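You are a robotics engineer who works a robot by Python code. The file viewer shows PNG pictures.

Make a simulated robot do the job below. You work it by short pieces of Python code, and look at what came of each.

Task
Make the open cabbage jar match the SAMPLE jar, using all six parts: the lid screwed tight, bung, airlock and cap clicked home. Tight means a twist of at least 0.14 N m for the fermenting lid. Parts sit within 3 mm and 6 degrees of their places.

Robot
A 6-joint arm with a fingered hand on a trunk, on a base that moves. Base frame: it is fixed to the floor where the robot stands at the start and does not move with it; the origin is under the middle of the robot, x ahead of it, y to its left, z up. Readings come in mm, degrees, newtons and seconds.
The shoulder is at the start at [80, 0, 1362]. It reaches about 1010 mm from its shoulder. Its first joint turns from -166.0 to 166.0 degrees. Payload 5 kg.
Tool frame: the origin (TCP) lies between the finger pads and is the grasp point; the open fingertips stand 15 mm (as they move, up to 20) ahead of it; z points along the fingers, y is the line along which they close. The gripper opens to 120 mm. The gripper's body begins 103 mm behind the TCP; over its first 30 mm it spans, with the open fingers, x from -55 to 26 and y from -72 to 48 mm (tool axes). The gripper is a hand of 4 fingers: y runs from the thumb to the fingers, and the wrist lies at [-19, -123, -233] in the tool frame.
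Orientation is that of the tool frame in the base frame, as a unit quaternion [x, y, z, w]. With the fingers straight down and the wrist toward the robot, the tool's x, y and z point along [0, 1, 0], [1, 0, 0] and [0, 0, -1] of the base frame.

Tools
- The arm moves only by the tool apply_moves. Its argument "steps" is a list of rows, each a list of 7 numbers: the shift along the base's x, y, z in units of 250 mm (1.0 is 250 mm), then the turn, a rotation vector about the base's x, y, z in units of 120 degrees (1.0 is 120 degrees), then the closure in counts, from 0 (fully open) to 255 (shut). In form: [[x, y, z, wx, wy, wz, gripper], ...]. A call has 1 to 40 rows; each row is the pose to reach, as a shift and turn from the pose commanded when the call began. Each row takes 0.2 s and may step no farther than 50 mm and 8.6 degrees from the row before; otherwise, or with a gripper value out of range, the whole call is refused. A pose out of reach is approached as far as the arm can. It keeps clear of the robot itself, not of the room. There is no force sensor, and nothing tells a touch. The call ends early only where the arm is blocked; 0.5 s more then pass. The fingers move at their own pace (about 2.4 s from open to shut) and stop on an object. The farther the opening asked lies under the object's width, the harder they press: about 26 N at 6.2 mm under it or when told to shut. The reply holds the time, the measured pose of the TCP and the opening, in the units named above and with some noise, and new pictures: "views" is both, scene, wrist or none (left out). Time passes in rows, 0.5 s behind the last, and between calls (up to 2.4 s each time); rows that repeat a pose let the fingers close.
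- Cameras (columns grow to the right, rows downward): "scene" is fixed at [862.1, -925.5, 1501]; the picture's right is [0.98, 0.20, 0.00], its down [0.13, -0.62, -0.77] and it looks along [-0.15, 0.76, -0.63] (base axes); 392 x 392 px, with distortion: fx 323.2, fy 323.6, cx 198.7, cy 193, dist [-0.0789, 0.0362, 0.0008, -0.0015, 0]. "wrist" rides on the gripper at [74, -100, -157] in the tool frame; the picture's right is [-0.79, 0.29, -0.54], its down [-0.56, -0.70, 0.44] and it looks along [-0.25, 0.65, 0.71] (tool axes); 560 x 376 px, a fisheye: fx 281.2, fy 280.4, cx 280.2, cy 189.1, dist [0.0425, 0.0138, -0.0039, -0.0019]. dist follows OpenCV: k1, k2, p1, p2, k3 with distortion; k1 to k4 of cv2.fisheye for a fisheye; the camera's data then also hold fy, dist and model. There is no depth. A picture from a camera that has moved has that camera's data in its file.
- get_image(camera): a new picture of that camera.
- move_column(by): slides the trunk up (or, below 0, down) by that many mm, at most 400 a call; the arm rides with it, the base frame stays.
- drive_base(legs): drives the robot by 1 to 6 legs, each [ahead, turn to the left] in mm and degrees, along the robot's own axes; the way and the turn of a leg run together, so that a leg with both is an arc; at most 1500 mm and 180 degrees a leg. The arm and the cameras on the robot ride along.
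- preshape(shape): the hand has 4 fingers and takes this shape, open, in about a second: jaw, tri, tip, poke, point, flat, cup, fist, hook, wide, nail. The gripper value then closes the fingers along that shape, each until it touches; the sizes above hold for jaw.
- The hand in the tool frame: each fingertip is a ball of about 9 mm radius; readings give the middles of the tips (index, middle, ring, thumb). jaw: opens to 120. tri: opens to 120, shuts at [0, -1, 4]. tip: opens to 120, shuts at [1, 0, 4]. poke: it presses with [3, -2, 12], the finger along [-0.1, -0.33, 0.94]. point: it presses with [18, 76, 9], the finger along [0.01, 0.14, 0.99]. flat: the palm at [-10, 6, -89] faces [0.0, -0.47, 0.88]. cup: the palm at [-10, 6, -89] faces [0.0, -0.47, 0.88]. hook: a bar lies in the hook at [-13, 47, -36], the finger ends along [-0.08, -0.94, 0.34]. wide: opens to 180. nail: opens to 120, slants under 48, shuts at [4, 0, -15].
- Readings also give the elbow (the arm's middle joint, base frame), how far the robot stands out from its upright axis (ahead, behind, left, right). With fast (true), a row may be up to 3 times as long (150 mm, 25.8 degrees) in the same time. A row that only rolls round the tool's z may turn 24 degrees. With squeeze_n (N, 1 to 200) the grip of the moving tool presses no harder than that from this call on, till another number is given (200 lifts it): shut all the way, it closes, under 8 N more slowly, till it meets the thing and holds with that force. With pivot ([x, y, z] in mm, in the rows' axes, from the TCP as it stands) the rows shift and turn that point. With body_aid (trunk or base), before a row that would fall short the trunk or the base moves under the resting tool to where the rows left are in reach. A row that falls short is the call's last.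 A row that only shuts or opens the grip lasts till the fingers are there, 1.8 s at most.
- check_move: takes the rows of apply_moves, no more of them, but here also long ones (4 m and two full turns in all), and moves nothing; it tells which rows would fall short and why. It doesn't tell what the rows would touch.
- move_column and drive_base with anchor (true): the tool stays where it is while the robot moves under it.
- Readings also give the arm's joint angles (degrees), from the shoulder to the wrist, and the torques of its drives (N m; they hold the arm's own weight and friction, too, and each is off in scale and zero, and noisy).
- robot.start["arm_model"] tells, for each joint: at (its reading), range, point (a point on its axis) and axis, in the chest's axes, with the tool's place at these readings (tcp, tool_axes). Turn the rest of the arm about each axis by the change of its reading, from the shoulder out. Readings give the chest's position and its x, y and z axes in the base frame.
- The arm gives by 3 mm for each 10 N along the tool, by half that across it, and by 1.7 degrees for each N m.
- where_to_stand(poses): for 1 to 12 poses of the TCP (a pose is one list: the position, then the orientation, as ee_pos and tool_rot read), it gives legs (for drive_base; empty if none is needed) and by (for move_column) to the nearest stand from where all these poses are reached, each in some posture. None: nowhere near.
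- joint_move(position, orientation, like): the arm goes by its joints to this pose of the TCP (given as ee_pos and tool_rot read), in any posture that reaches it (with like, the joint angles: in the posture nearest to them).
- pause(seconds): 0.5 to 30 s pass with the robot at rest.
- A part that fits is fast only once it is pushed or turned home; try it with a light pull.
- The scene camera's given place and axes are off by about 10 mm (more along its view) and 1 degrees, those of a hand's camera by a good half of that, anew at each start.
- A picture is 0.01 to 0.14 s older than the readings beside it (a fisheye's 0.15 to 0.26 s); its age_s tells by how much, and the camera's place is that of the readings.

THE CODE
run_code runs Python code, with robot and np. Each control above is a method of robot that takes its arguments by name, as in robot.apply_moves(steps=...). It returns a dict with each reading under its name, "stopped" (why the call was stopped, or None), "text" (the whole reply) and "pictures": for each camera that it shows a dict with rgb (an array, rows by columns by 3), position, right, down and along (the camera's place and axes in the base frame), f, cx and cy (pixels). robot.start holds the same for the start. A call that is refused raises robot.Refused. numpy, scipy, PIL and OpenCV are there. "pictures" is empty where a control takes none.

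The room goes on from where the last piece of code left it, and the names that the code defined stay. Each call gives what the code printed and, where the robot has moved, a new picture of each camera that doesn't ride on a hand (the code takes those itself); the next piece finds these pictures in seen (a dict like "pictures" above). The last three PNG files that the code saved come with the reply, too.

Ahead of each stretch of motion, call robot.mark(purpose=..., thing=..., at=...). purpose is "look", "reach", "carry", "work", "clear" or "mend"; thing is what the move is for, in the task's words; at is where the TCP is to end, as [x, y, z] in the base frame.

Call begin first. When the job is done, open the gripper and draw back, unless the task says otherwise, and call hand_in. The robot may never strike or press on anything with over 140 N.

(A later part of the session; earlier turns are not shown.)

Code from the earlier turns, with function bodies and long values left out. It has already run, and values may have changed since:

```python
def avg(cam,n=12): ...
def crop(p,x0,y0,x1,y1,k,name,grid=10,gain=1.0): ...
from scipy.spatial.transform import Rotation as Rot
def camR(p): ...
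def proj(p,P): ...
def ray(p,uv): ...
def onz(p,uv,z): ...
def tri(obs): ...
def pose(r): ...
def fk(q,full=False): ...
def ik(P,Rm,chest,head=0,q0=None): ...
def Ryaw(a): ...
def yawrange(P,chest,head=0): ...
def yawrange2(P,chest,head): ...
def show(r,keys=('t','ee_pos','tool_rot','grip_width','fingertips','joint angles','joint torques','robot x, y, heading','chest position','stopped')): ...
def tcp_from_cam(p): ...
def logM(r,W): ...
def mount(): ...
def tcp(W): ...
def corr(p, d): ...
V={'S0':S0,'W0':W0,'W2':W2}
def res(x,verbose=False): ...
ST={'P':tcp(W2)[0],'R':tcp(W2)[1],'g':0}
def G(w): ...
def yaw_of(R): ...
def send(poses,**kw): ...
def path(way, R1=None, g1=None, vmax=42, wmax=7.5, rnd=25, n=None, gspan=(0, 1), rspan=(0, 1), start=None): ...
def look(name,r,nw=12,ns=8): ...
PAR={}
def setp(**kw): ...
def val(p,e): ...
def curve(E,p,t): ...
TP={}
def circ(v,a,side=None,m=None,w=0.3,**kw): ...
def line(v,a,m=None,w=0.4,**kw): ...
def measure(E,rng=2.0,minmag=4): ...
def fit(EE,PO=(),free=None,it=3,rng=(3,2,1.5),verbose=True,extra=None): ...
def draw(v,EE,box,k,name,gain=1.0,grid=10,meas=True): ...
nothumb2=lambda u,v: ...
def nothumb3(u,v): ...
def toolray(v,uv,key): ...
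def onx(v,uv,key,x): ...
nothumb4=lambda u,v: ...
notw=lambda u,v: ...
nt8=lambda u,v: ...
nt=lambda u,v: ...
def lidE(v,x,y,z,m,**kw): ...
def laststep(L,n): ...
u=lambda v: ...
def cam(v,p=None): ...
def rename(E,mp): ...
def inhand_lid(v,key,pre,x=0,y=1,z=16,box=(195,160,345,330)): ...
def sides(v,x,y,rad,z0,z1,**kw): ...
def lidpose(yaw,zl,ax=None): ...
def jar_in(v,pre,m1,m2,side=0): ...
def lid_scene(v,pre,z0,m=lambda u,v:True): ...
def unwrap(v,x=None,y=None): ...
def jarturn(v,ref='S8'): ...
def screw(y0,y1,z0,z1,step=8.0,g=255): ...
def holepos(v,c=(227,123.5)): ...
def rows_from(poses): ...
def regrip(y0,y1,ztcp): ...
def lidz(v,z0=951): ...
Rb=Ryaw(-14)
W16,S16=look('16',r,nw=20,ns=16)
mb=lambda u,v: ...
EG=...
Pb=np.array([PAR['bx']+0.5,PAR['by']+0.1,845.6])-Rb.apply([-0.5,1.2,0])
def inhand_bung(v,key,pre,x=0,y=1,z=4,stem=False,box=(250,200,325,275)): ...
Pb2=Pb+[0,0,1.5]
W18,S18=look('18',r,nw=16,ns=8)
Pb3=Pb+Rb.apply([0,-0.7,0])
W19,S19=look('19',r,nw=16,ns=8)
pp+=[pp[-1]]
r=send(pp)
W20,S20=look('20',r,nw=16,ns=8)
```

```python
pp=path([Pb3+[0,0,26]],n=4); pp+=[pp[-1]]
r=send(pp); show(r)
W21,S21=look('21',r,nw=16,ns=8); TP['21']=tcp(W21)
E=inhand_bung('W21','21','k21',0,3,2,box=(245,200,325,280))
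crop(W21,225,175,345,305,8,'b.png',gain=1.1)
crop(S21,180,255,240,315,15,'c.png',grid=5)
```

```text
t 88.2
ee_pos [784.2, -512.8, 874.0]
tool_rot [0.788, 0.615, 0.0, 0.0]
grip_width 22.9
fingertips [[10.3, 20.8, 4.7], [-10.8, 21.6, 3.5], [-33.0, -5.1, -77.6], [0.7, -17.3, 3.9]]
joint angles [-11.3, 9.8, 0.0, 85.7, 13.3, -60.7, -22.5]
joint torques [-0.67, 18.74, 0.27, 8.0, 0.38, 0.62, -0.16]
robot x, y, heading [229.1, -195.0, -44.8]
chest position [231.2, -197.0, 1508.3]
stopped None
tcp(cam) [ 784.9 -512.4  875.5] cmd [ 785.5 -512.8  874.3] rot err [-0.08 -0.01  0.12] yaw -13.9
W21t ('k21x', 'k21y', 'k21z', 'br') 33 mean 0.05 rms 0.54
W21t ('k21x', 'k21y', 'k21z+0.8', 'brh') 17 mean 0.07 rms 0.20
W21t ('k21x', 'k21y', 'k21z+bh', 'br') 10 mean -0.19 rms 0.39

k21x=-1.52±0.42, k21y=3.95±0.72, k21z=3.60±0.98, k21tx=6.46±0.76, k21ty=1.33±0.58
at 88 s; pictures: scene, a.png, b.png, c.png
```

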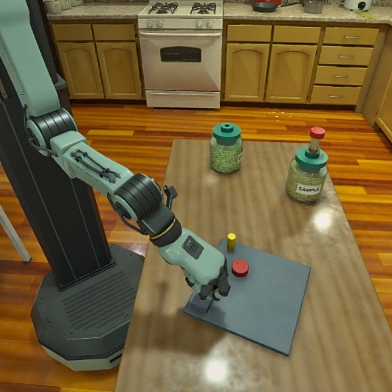

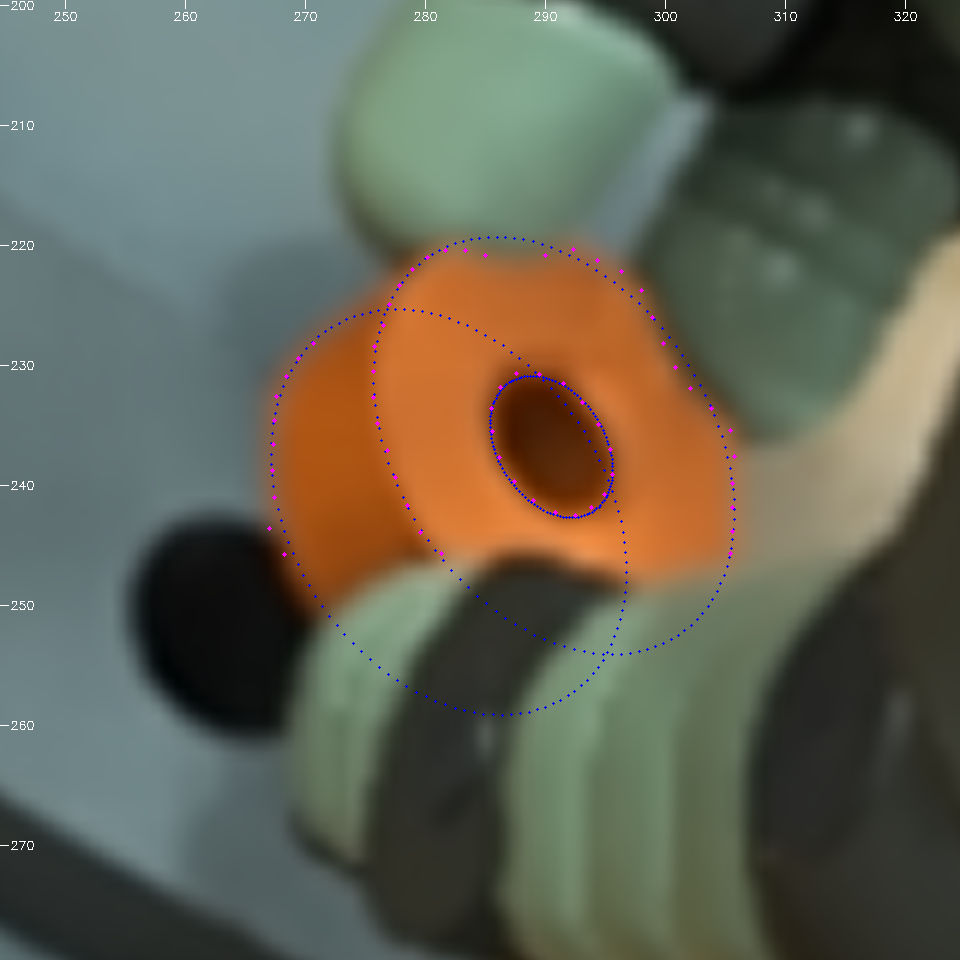

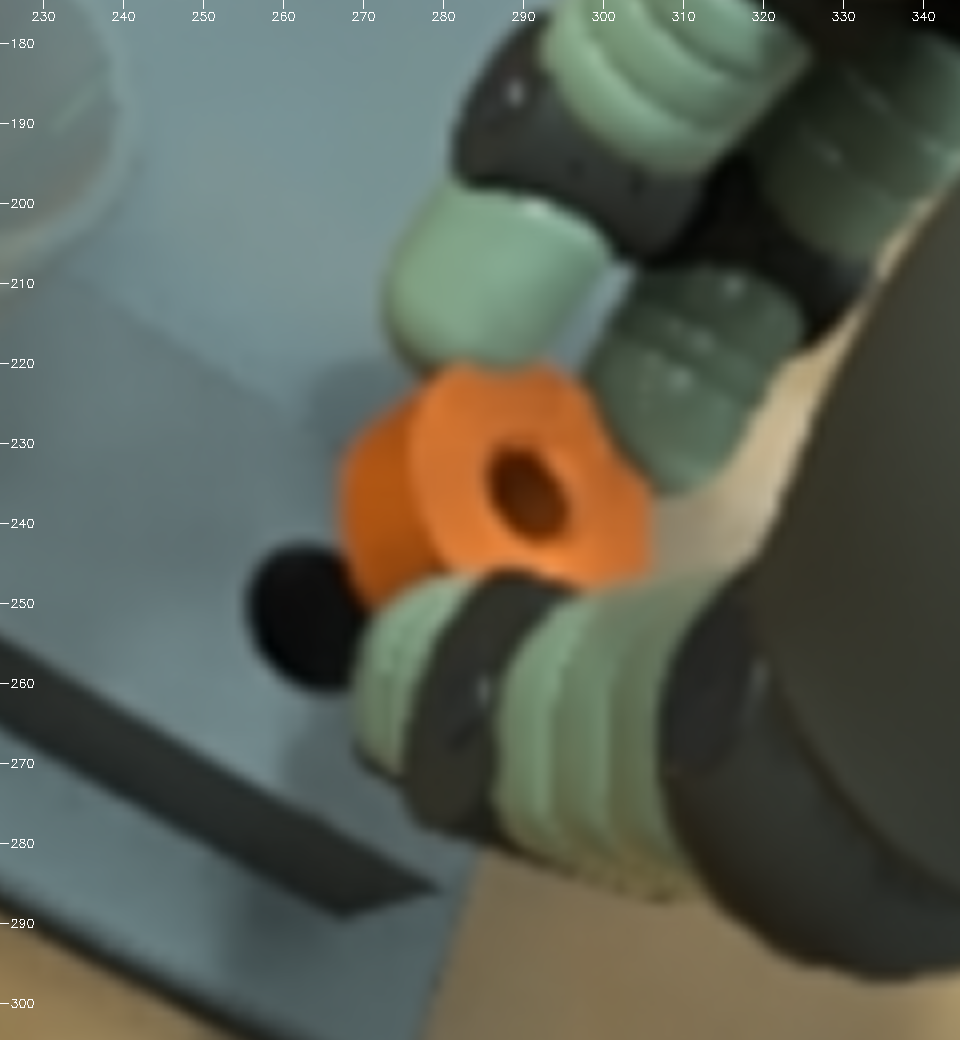

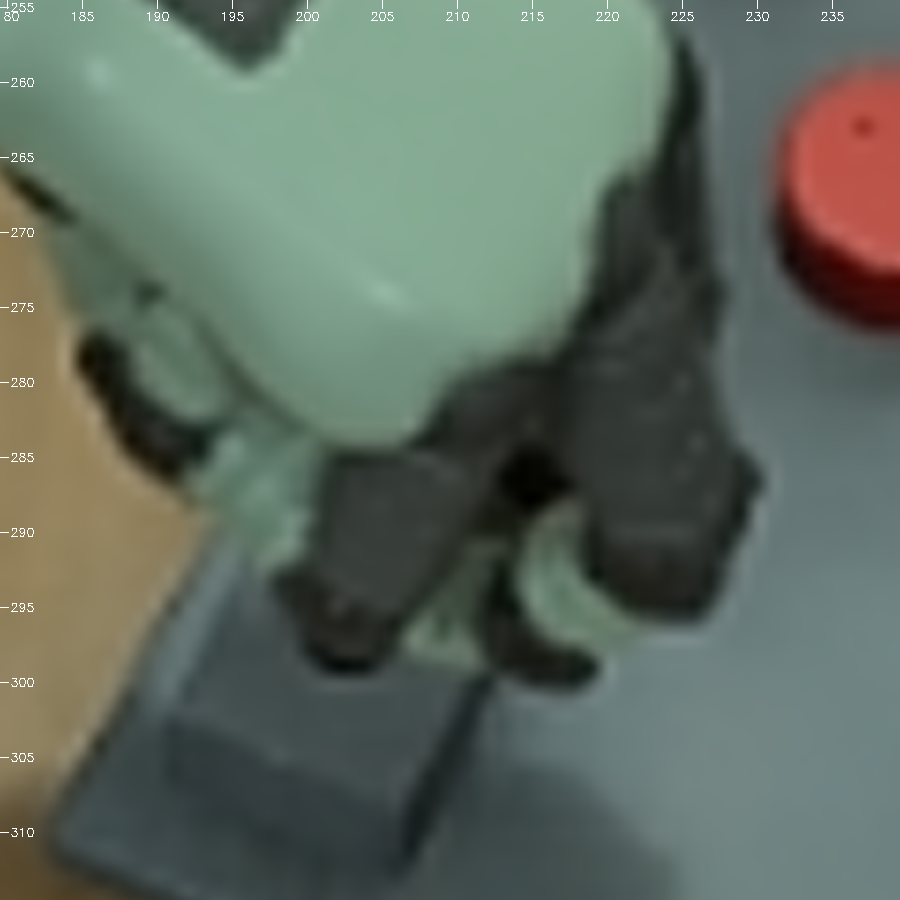

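```python
def heldpose(yaw,c,tilt,top):
    R_=Ryaw(yaw)*Rot.from_rotvec(np.radians([tilt[0],tilt[1],0])).inv()
    return np.array(top,float)-R_.apply(c),R_
Ph,Rh=heldpose(28,[-1.2,3.3,2.5],(6.5,1.2),(761.6,67.3,999))
P0=ST['P']
pp=path([(P0[0],P0[1],975),(Ph[0],Ph[1]-25,1030),Ph],Rh,255,vmax=40,rnd=[60,35],rspan=(0.1,0.85)); pp.append(pp[-1])
print(len(pp))
r=send(pp); show(r)
W22,S22=look('22',r,nw=24,ns=24); TP['22']=tcp(W22)
E=inhand_bung('W22','22','k22',-1,3,2,box=(245,200,325,280))
crop(W22,175,175,345,335,6.5,'b.png',gain=1.1)
crop(S22,205,95,250,145,20,'c.png',grid=5,gain=1.2)
```

```text
24
t 93.3
ee_pos [759.0, 67.8, 999.7]
tool_rot [0.515, 0.855, 0.042, 0.036]
grip_width 21.1
fingertips [[11.8, 18.2, 3.9], [-11.9, 19.8, 2.3], [-33.0, -5.1, -77.6], [-1.4, -18.0, 3.6]]
joint angles [-79.2, 8.3, 0.0, 106.6, -5.6, -71.9, 5.9]
joint torques [-0.43, 17.27, -0.14, 7.92, -0.24, 1.06, -0.02]
robot x, y, heading [229.1, -195.0, -44.8]
chest position [231.2, -196.9, 1508.3]
stopped None
tcp(cam) [ 759.5   67.5 1000.5] cmd [ 757.9   66.7 1001.1] rot err [ 0.07  0.13 -0.17] yaw 27.9
W22t ('k22x', 'k22y', 'k22z', 'br') 28 mean 0.08 rms 0.62
W22t ('k22x', 'k22y', 'k22z+0.8', 'brh') 17 mean 0.34 rms 0.35
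W22t ('k22x', 'k22y', 'k22z+bh', 'br') 10 mean -0.07 rms 0.39

k22x=-1.05±0.47, k22y=1.69±0.82, k22z=1.15±1.12, k22tx=4.64±0.85, k22ty=0.59±0.68
at 93 s; pictures: scene, a.png, b.png, c.png
```

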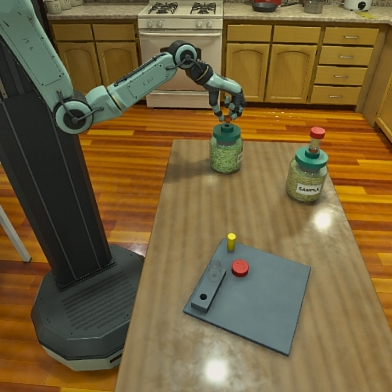

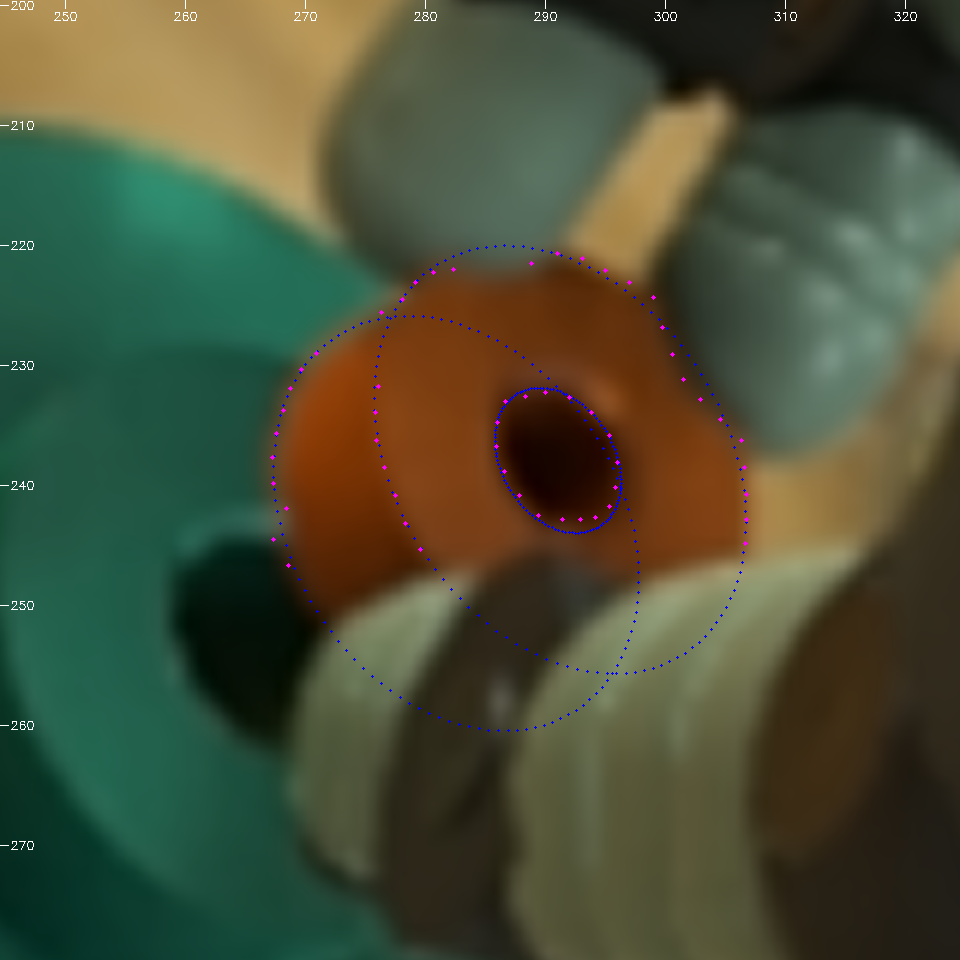

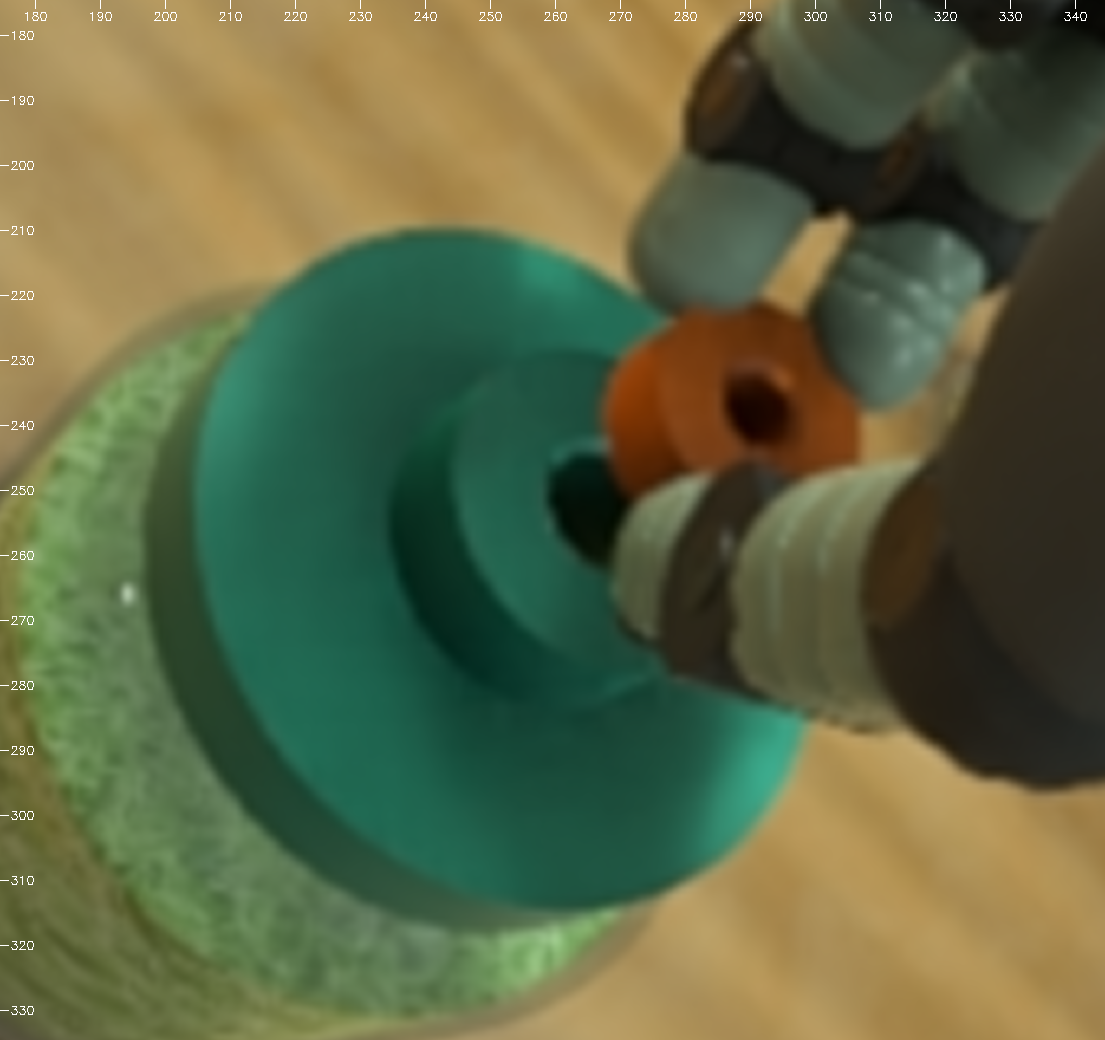

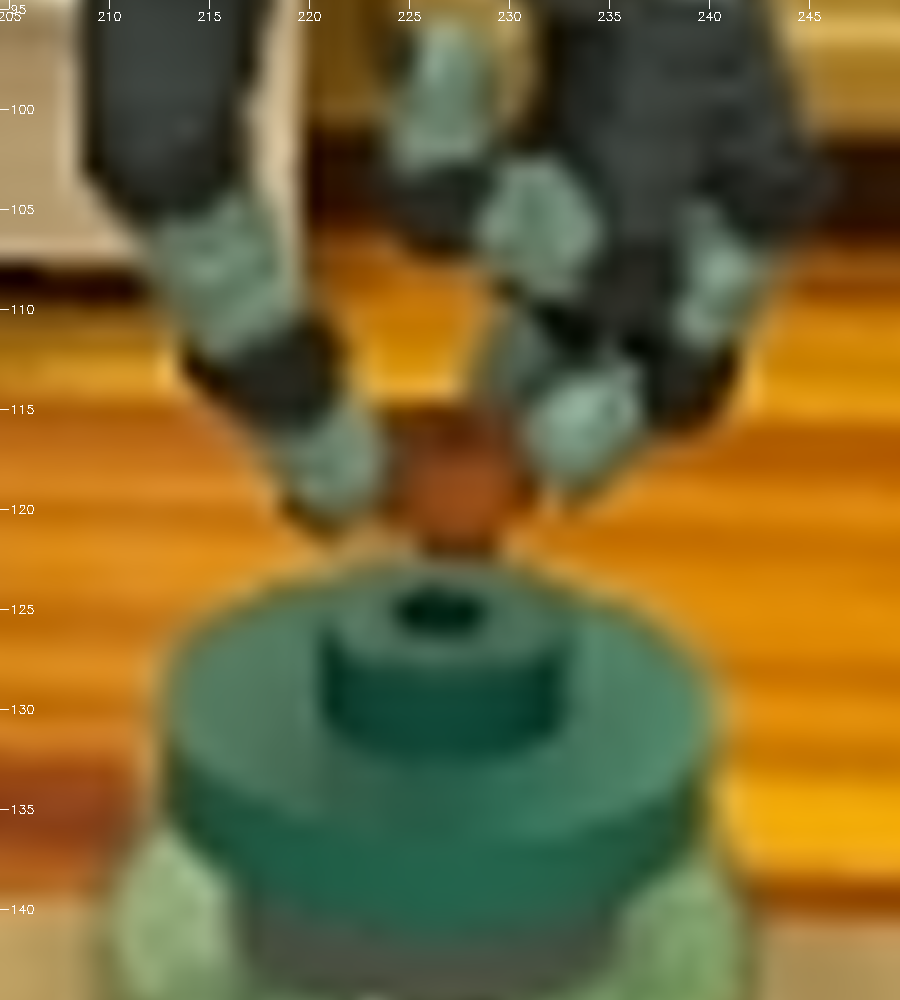

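```python
for a in 'xyz': setp(**{'W22n'+a:(0,1.0)})
def lid_on(v,m,x='gx',y='gy',z='gz',hole=True,mh=None):
    E=[circ(v,(x,y,z,'lr'),m=m,minmag=2.5),circ(v,(x,y,z+'+lzb-lz','lrb'),side='near',m=m,minmag=2),circ(v,(x,y,z,'lrb'),side='near',m=m,minmag=2,w=.4)]
    if hole: E.append(circ(v,(x,y,z+'+lzb-lz','lrh'),m=mh or m,w=.5))
    return E
m22=lambda u,v: not(u>264 and 212<v<287) 
EL=lid_on('W22',m22)
setp(gx=761.5,gy=67,gz=(948.5,0.7))
fit(EL+EG,free=['gx','gy','gz','W22nx','W22ny','W22nz'],verbose=2,rng=(3,2,1.5))
draw('W22',EL,(175,195,325,335),7,'b.png',gain=1.3)
Pt,Rt=TP['22']; Pt=Pt+[PAR['W22nx'],PAR['W22ny'],PAR['W22nz']]; print('true tcp',Pt,'cmd',ST['P'])
for z in (0,1,2,3,4):
    kw=dict(tool='22',tilt=('k22tx','k22ty','k22z')); a=('k22x','k22y'); v='W22t'
    Eb=[circ(v,a+('k22z','br'),m=lambda u,v:v<246 and (u<279.5 or (290<u<298) or u>305),**kw),circ(v,a+('k22z+0.8','brh'),w=.8,**kw),circ(v,a+('k22z+bh','br'),side='near',m=lambda u,v:v<247 and u<275,w=.35,**kw)]
    PAR['k22z']=z
    fit(Eb,free=['k22x','k22y','k22tx','k22ty'],verbose=False,rng=(2,1.5),it=2)
    c=np.array([PAR['k22x'],PAR['k22y'],z]); ax=Rot.from_rotvec(np.radians([PAR['k22tx'],PAR['k22ty'],0])).apply([0,0,1])
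    tip=Pt+Rt.apply(c+ax*21)
    print(z,c.round(1),round(PAR['k22tx'],1),round(PAR['k22ty'],1),'top',(Pt+Rt.apply(c)).round(1),'tip',tip.round(1),'axis',Rt.apply(ax).round(3),proj(cam('S22'),[Pt+Rt.apply(c),Pt+Rt.apply(c+ax*11),tip]).round(2).tolist())
d=S22['rgb']-S16['rgb']; print(np.round(d[117:126,221:234].sum(2)).astype(int))
crop(dict(rgb=np.clip(128+d*1.2,0,255)),215,108,240,133,36,'c.png',grid=5)
```

```text
W22 ('gx', 'gy', 'gz', 'lr') 34 mean -0.01 rms 0.26
W22 ('gx', 'gy', 'gz+lzb-lz', 'lrb') 17 mean -0.11 rms 0.51
W22 ('gx', 'gy', 'gz', 'lrb') 18 mean 0.14 rms 0.22
W22 ('gx', 'gy', 'gz+lzb-lz', 'lrh') 10 mean -0.25 rms 0.29
S16 ('gx', 'gy', 'gz', 'lr') 27 mean 0.02 rms 0.10
S16 ('gx', 'gy', 'gz+lzb-lz', 'lrh') 12 mean -0.09 rms 0.15
S16 ('gx', 'gy', 'gz+lzb-lz', 'lrb') 6 mean -0.21 rms 0.12
S16 ('gx', 'gy', 'gz', 'lrb') 6 mean 0.06 rms 0.07

gx=761.50±0.30, gy=67.26±0.80, gz=948.21±0.46, W22nx=-3.09±0.35, W22ny=-0.01±0.80, W22nz=1.05±0.52
true tcp [ 756.44255758   67.45455112 1001.52473173] cmd [ 757.87046553   66.7304922  1001.08476222]
0 [-0.6  1.   0. ] 4.2 0.7 top [ 757.6   67.4 1001.7] tip [758.4  67.7 980.7] axis [ 0.038  0.013 -0.999] [[226.12, 115.11], [226.09, 118.07], [226.07, 120.74]]
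1 [-1.   1.8  1. ] 3.8 0.5 top [ 758.6   67.4 1000.7] tip [759.5  67.7 979.8] axis [ 0.045  0.013 -0.999] [[226.39, 115.38], [226.38, 118.34], [226.38, 121.01]]
2 [-1.4  2.5  2. ] 3.5 0.3 top [759.5  67.4 999.8] tip [760.6  67.7 978.9] axis [ 0.052  0.011 -0.999] [[226.65, 115.65], [226.67, 118.62], [226.68, 121.28]]
3 [-1.8  3.2  3. ] 3.1 -0.1 top [760.5  67.4 998.9] tip [761.7  67.6 978. ] axis [ 0.06   0.009 -0.998] [[226.92, 115.92], [226.96, 118.89], [226.99, 121.55]]
4 [-2.3  3.9  4. ] 2.8 -0.4 top [761.4  67.4 998. ] tip [762.8  67.6 977.1] axis [ 0.067  0.007 -0.998] [[227.19, 116.19], [227.25, 119.16], [227.3, 121.83]]
[[  42   71   67  -35  -77  -80  -93  -83  -67  -63    2   76  102]
 [   1   58   47  -82  -84  -62  -52  -43  -41  -68  -74    8   23]
 [ -29  -28  -63 -147 -141 -108  -97  -90  -90 -128 -171  -29  -81]
 [ -49  -38  -64 -135 -116  -80  -62  -58  -71  -99  -87   23  -61]
 [ -96  -15   23  -30  -52  -92  -71  -69  -81    8   34   22   19]
 [ -29    0  -28  -52  -72 -202 -206 -206 -181   -6   27   12   15]
 [ -47 -106 -136 -153 -147 -167 -179 -176 -175 -124 -107  -30   19]
 [-153 -150 -152 -171 -170 -141 -134 -108 -137 -161 -164 -159 -116]
 [-162 -149 -148 -165  -40  -11  -17  -28  -81 -158 -157 -177 -157]]
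at 93 s; pictures: b.png, c.png
```

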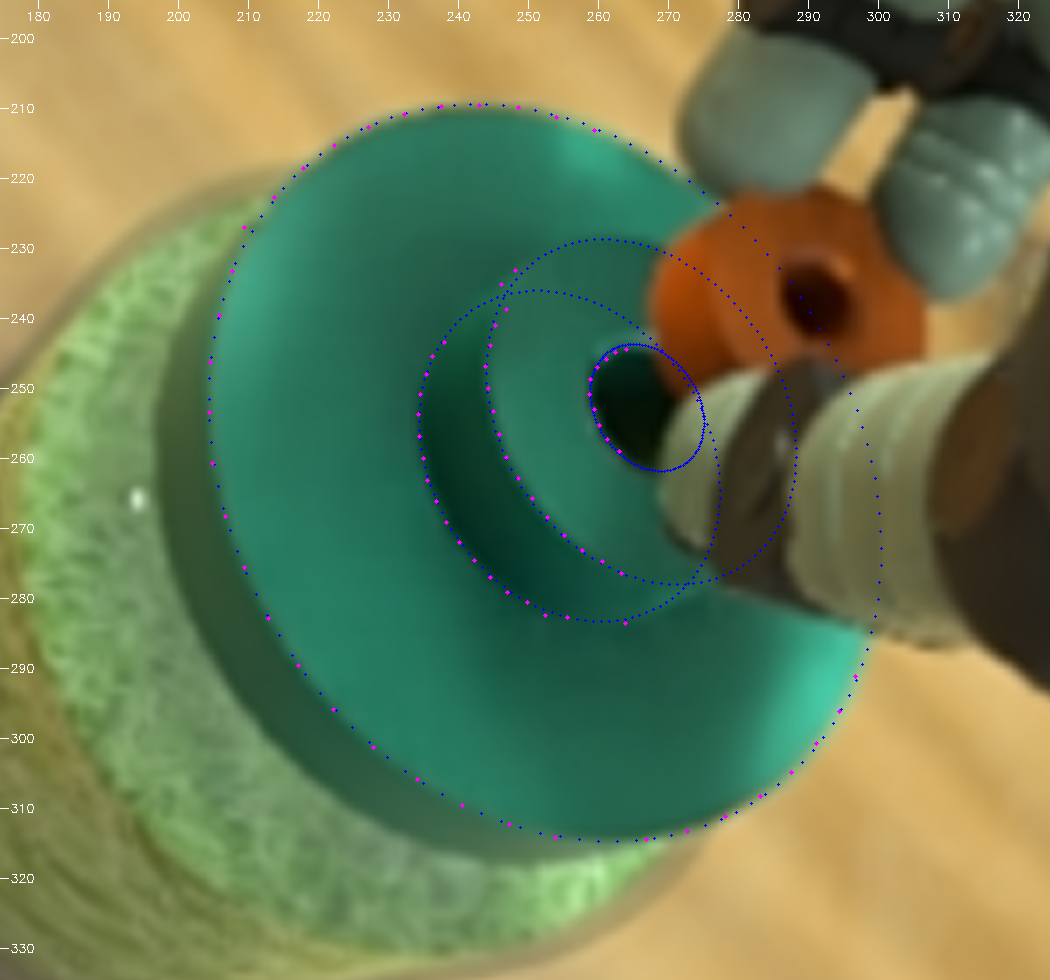

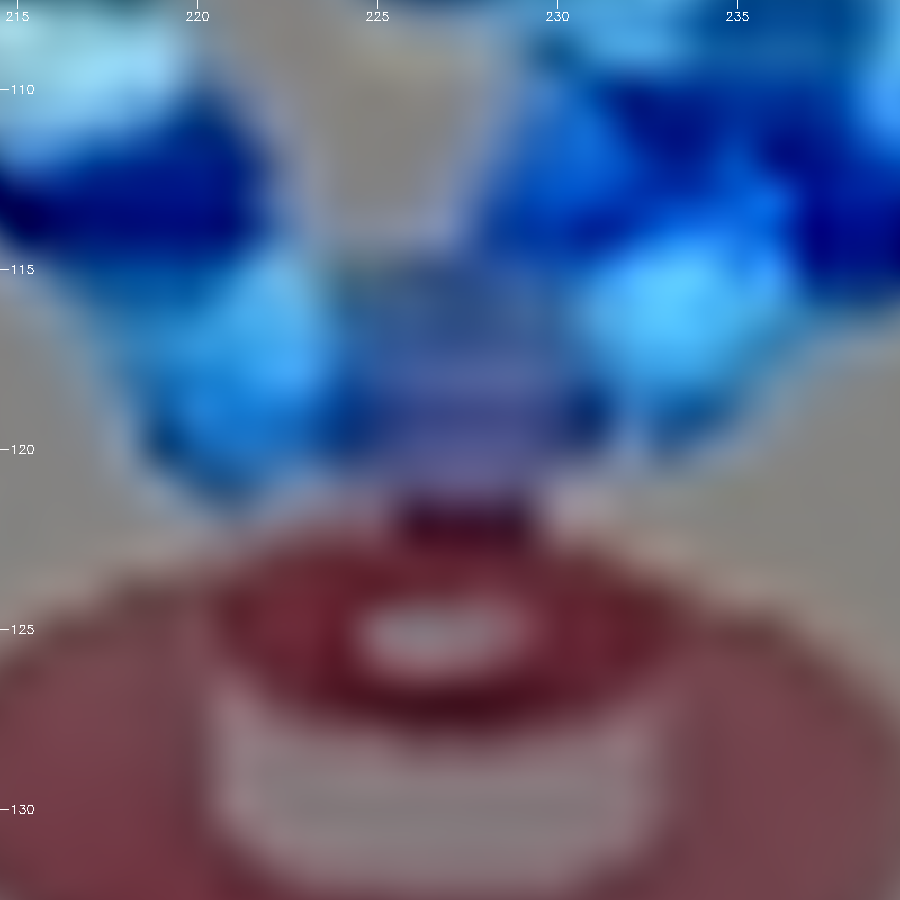

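```python
def repivot(c,newR,shift):
    # new TCP pose that turns about the tool point c and shifts it
    Q=ST['P']+ST['R'].apply(c)+np.array(shift,float); return Q-newR.apply(c),newR
ctip=np.array([-1.8,1.5,24.5])
Rn=Ryaw(28)*Rot.from_rotvec(np.radians([5.3,0.8,0])).inv()
Pn,_=repivot(ctip,Rn,(-2.5,-0.3,-9.5))
pp=path([Pn],Rn,n=3); pp.append(pp[-1])
r=send(pp); show(r)
W23,S23=look('23',r,nw=24,ns=24); TP['23']=tcp(W23)
crop(W23,175,175,345,335,6.5,'b.png',gain=1.3)
crop(S23,212,105,242,135,30,'c.png',grid=5,gain=1.3)
print(np.round(S23['rgb'][117:128,221:234,0]).astype(int))
```

```text
t 94.4
ee_pos [757.3, 67.3, 991.5]
tool_rot [0.516, 0.855, 0.037, 0.032]
grip_width 21.7
fingertips [[12.4, 18.6, 3.9], [-11.9, 19.8, 2.3], [-33.0, -5.1, -77.6], [-1.4, -18.0, 3.6]]
joint angles [-79.2, 8.2, 0.0, 105.5, -5.4, -71.5, 6.0]
joint torques [-0.13, 17.74, -0.37, 7.22, -0.21, 0.88, -0.03]
robot x, y, heading [229.1, -195.0, -44.8]
chest position [231.3, -196.9, 1508.3]
stopped None
tcp(cam) [756.9  68.4 991.5] cmd [755.9  66.5 991.7] rot err [ 0.15 -0.23 -0.15] yaw 27.9
[[ 88 118 131 131 123 118 100  82  69  43  63  83  88]
 [100 103 102 102 112 100  91  86  80  83 100 102  93]
 [101  91 102  97 108  73  75  86  86  88 103 107 111]
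 [ 88  94  87  93 107 112 112 105  93  75  98  97  97]
 [ 92  81  75  94 117 126 125 117 103  79  97  91  91]
 [ 77  71  69  92 117 127 125 117 103  80 129 100 104]
 [ 59  65  74  93 113 124 123 112  95  77  99 122 142]
 [ 44  62  69  73  77  96  94  76  71  65  61  71 103]
 [ 56  60  62  47  47  71  72  47  50  54  54  44  59]
 [ 40  56  58  44  27  31  28  20  37  49  49  39  49]
 [ 19  38  46  36  30  29  31  31  31  40  38  28  43]]
at 94 s; pictures: scene, b.png, c.png
```

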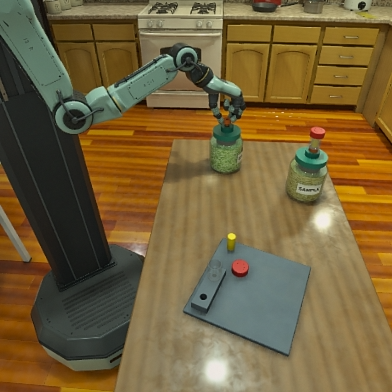

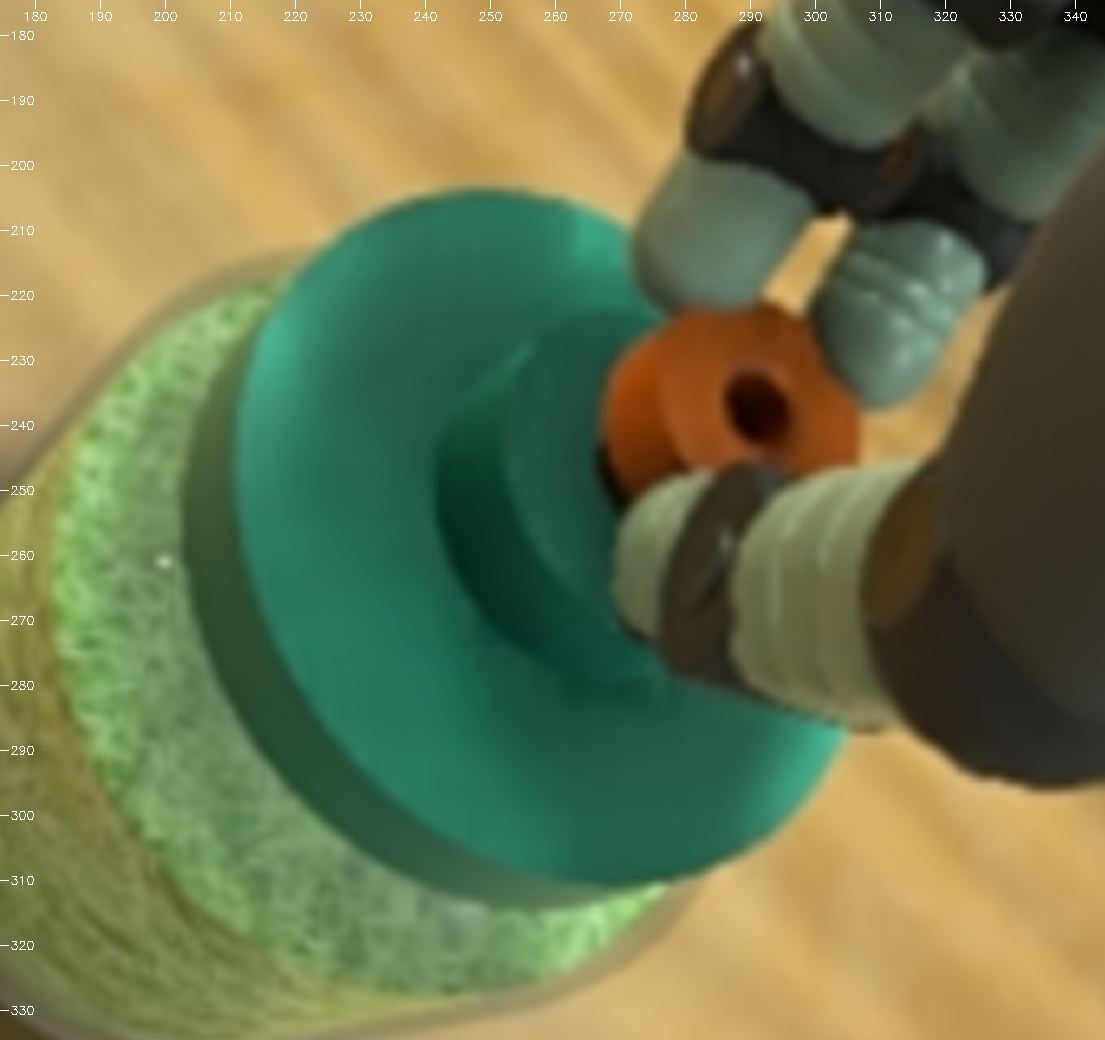

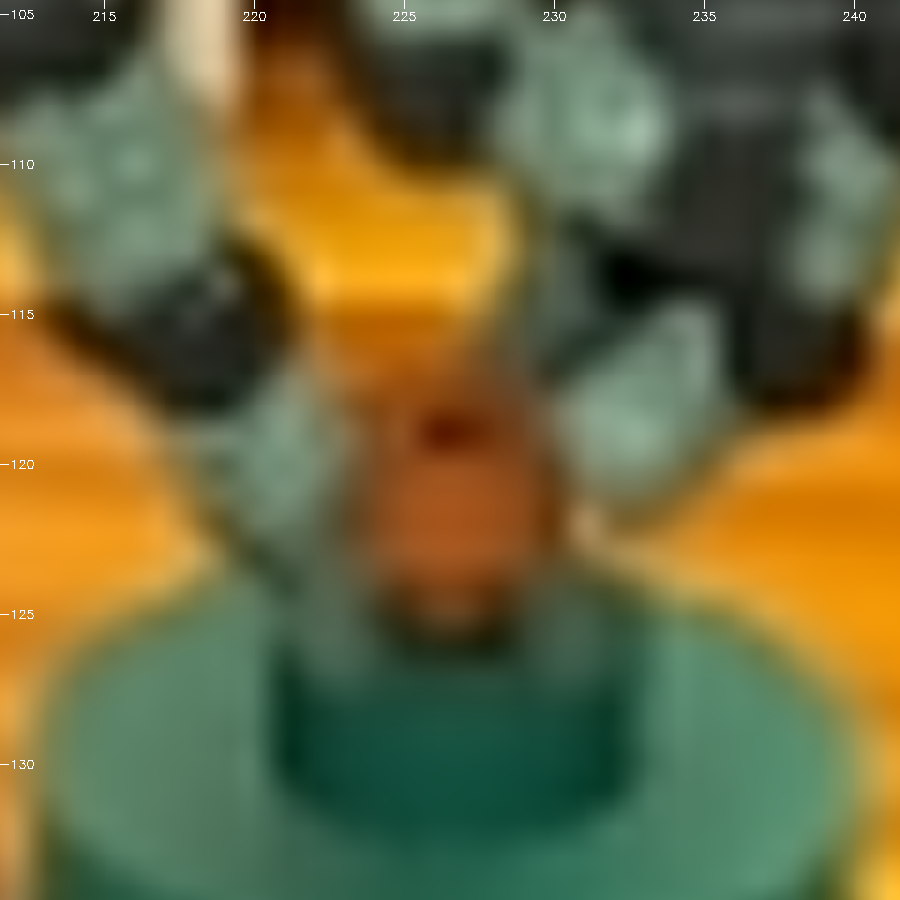

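```python
def relfit(key,m,hole=False):
    v='W'+key
    for a in 'xyz': setp(**{v+'n'+a:(0,2.0)})
    E=lid_on(v,m,hole=hole)
    fit(E,free=[v+'nx',v+'ny',v+'nz'],verbose=2,rng=(3,2,1.5))
    Pt,Rt=TP[key]; return Pt+[PAR[v+'nx'],PAR[v+'ny'],PAR[v+'nz']],Rt,E
Pt,Rt,E=relfit('23',m22)
for z in (3,4,5):
    V['W23t']=W23; kw=dict(tool='23',tilt=('k22tx','k22ty','k22z')); a=('k22x','k22y'); v='W23t'
    Eb=[circ(v,a+('k22z','br'),m=lambda u,v:v<246 and (u<279.5 or (290<u<298) or u>305),**kw),circ(v,a+('k22z+0.8','brh'),w=.8,**kw),circ(v,a+('k22z+bh','br'),side='near',m=lambda u,v:v<243 and u<275,w=.35,**kw)]
    PAR['k22z']=z
    fit(Eb,free=['k22x','k22y','k22tx','k22ty'],verbose=False,rng=(2,1.5),it=2)
    c=np.array([PAR['k22x'],PAR['k22y'],z]); ax=Rot.from_rotvec(np.radians([PAR['k22tx'],PAR['k22ty'],0])).apply([0,0,1])
    tip=Pt+Rt.apply(c+ax*21)
    print(z,c.round(1),round(PAR['k22tx'],1),round(PAR['k22ty'],1),'top',(Pt+Rt.apply(c)).round(1),'tip',tip.round(1),'axis',Rt.apply(ax).round(3),proj(cam('S22'),[Pt+Rt.apply(c),tip]).round(2).tolist())
print(PAR['gx'],PAR['gy'],PAR['gz']+PAR['lzb']-PAR['lz'])
```

```text
W23 ('gx', 'gy', 'gz', 'lr') 35 mean -0.01 rms 0.23
W23 ('gx', 'gy', 'gz+lzb-lz', 'lrb') 15 mean -0.31 rms 0.24
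W23 ('gx', 'gy', 'gz', 'lrb') 17 mean 0.20 rms 0.26

W23nx=-1.93±0.18, W23ny=-0.98±0.06, W23nz=0.69±0.28
3 [-1.7  3.5  3. ] 3.9 -0.5 top [759.1  67.7 989.6] tip [759.9  67.5 968.6] axis [ 0.036 -0.006 -0.999] [[226.41, 118.37], [226.32, 123.98]]
4 [-2.2  4.2  4. ] 3.4 -0.6 top [760.   67.6 988.7] tip [761.   67.6 967.7] axis [ 0.045 -0.003 -0.999] [[226.66, 118.65], [226.63, 124.25]]
5 [-2.6  4.9  5. ] 3.0 -0.8 top [761.   67.6 987.8] tip [762.1  67.5 966.8] axis [ 0.052 -0.004 -0.999] [[226.92, 118.93], [226.92, 124.52]]
761.5017976809663 67.25869596000884 964.5696103379402
at 94 s; pictures: none, as the robot has not moved
```

```python
robot.mark(purpose='work',thing='bung',at=[756,66,978])
P0=ST['P']+[0.4,-0.3,0]
pp=[(P0-[0,0,d],Rn,255) for d in (2,5,8,11,14,16.5,18,18)]
r=send(pp); show(r)
W24,S24=look('24',r,nw=24,ns=24); TP['24']=tcp(W24)
crop(W24,195,165,345,315,7,'b.png',gain=1.3)
crop(S24,212,105,242,135,30,'c.png',grid=5,gain=1.3)
```

```text
t 96.1
ee_pos [756.8, 66.5, 980.3]
tool_rot [0.515, 0.855, 0.04, 0.033]
grip_width 23.1
fingertips [[11.5, 20.5, 4.0], [-11.6, 21.4, 3.0], [-33.0, -5.1, -77.6], [0.1, -17.3, 3.3]]
joint angles [-79.1, 7.6, 0.0, 104.0, -5.3, -69.2, 6.2]
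joint torques [-1.19, 11.24, 0.15, 2.63, -0.23, -0.64, -0.23]
robot x, y, heading [229.1, -195.0, -44.8]
chest position [229.6, -196.7, 1507.0]
stopped None
tcp(cam) [757.4  66.3 979.8] cmd [756.3  66.2 973.7] rot err [ 0.22 -0.52 -0.19] yaw 27.8
at 96 s; pictures: scene, b.png, c.png
```

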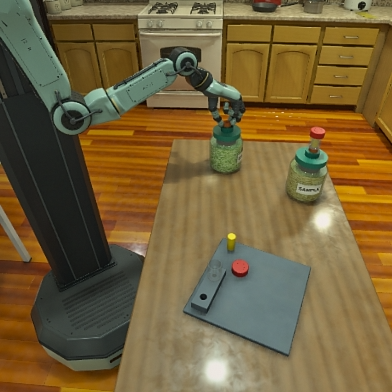

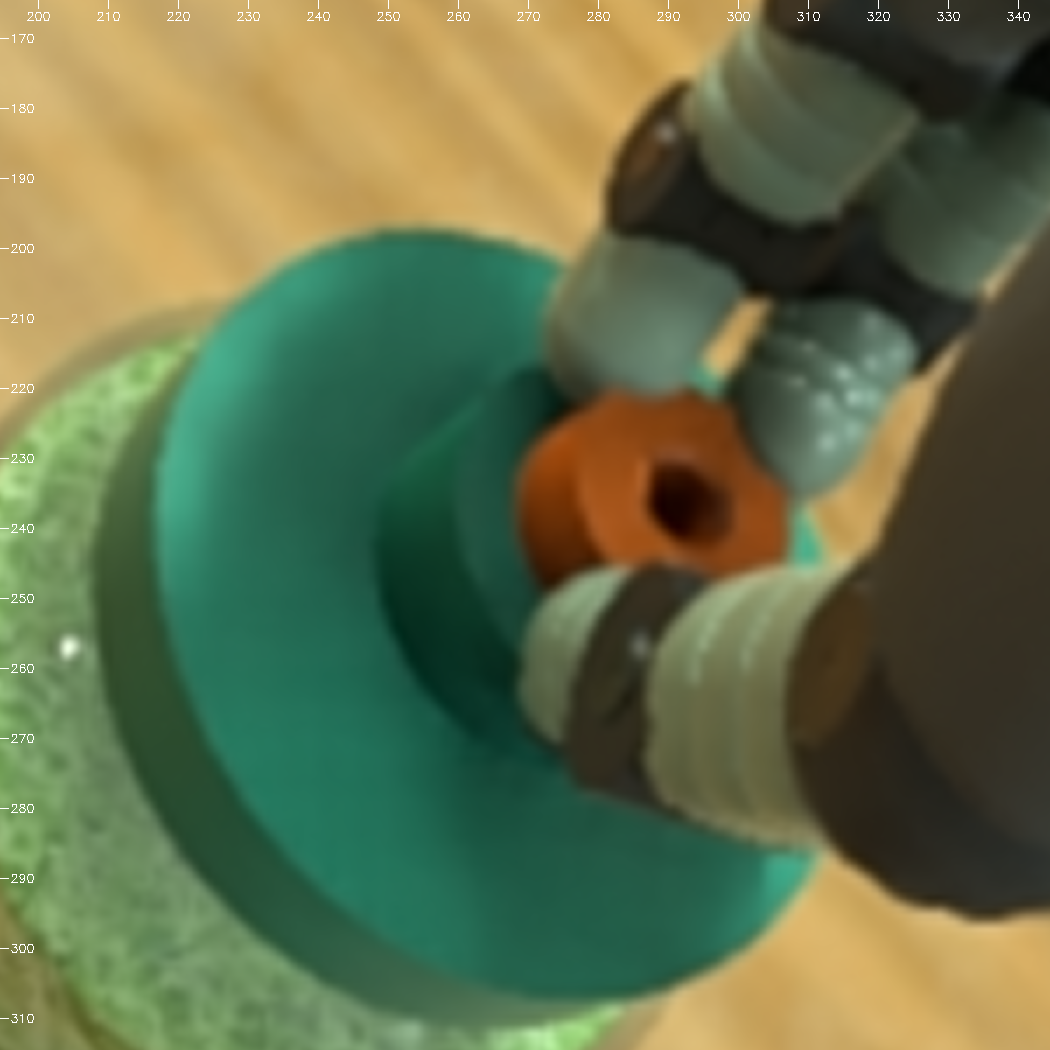

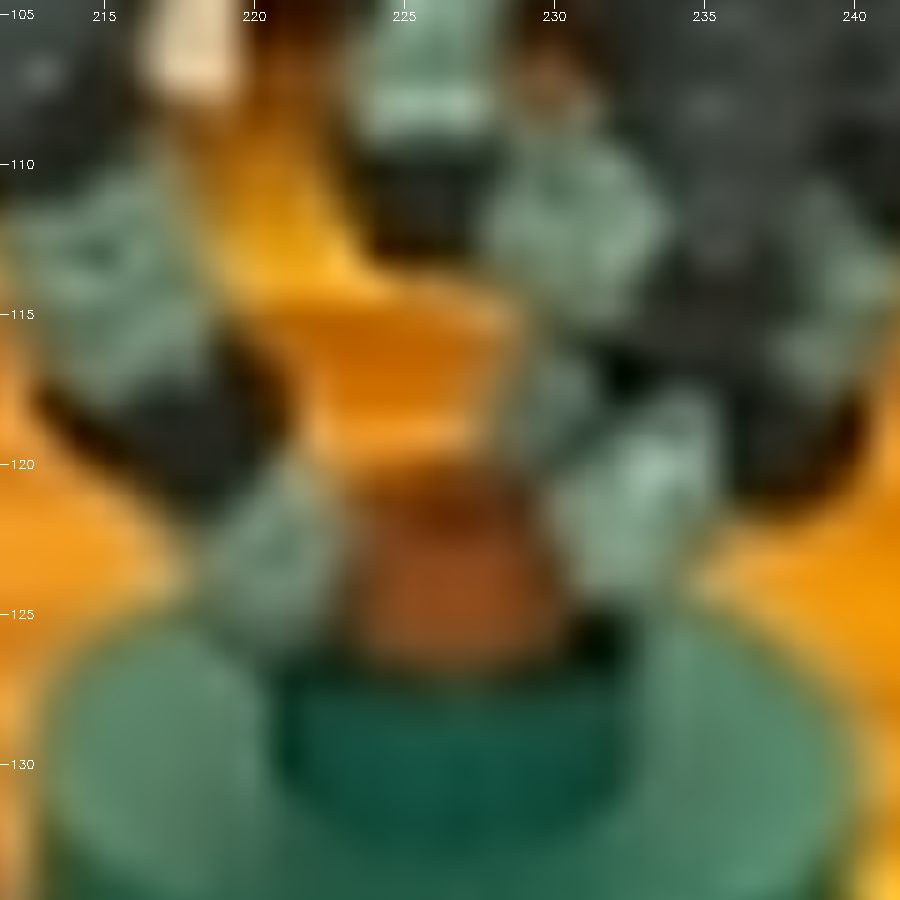

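```python
Pt,Rt,E=relfit('24',lambda u,v: not(u>264 and 198<v<290))
setp(oz=976)
v='W24'; a=('gx','gy')
Eb=[circ(v,a+('oz','br'),m=lambda u,v:v<244 and (u<279.5 or (292<u<298) or u>306)),circ(v,a+('oz-0.8','brh'),w=.8),circ(v,a+('oz-bh','br'),side='near',m=lambda u,v:v<246 and u<276,w=.35)]
fit(Eb,free=['oz'],verbose=2,rng=(3,2,1.5))
print('over boss',PAR['oz']-(PAR['gz']+PAR['lzb']-PAR['lz']),'flange',PAR['bh'])
draw('W24',Eb+E,(240,200,325,285),12,'a.png',gain=1.4)
# flange height from the rack: hole in the rack seen in W21 and bung top seen in W16
setp(rhz=832.5,rhr=8.5)
for a_ in 'xyz': setp(**{'W21n'+a_:(0,1.0)})
crop(V['W21'],140,160,300,320,6,'b.png',gain=1.2)
```

```text
W24 ('gx', 'gy', 'gz', 'lr') 31 mean 0.01 rms 0.23
W24 ('gx', 'gy', 'gz+lzb-lz', 'lrb') 9 mean -0.33 rms 0.32
W24 ('gx', 'gy', 'gz', 'lrb') 13 mean 0.15 rms 0.18

W24nx=-2.88±0.18, W24ny=0.67±0.07, W24nz=0.96±0.28
W24 ('gx', 'gy', 'oz', 'br') 12 mean 0.46 rms 0.37
W24 ('gx', 'gy', 'oz-0.8', 'brh') 12 mean -0.20 rms 0.30
W24 ('gx', 'gy', 'oz-bh', 'br') 10 mean 0.37 rms 0.13

oz=976.57±0.14
over boss 12.004663682917567 flange 11.05183800647217
at 96 s; pictures: a.png, b.png
```

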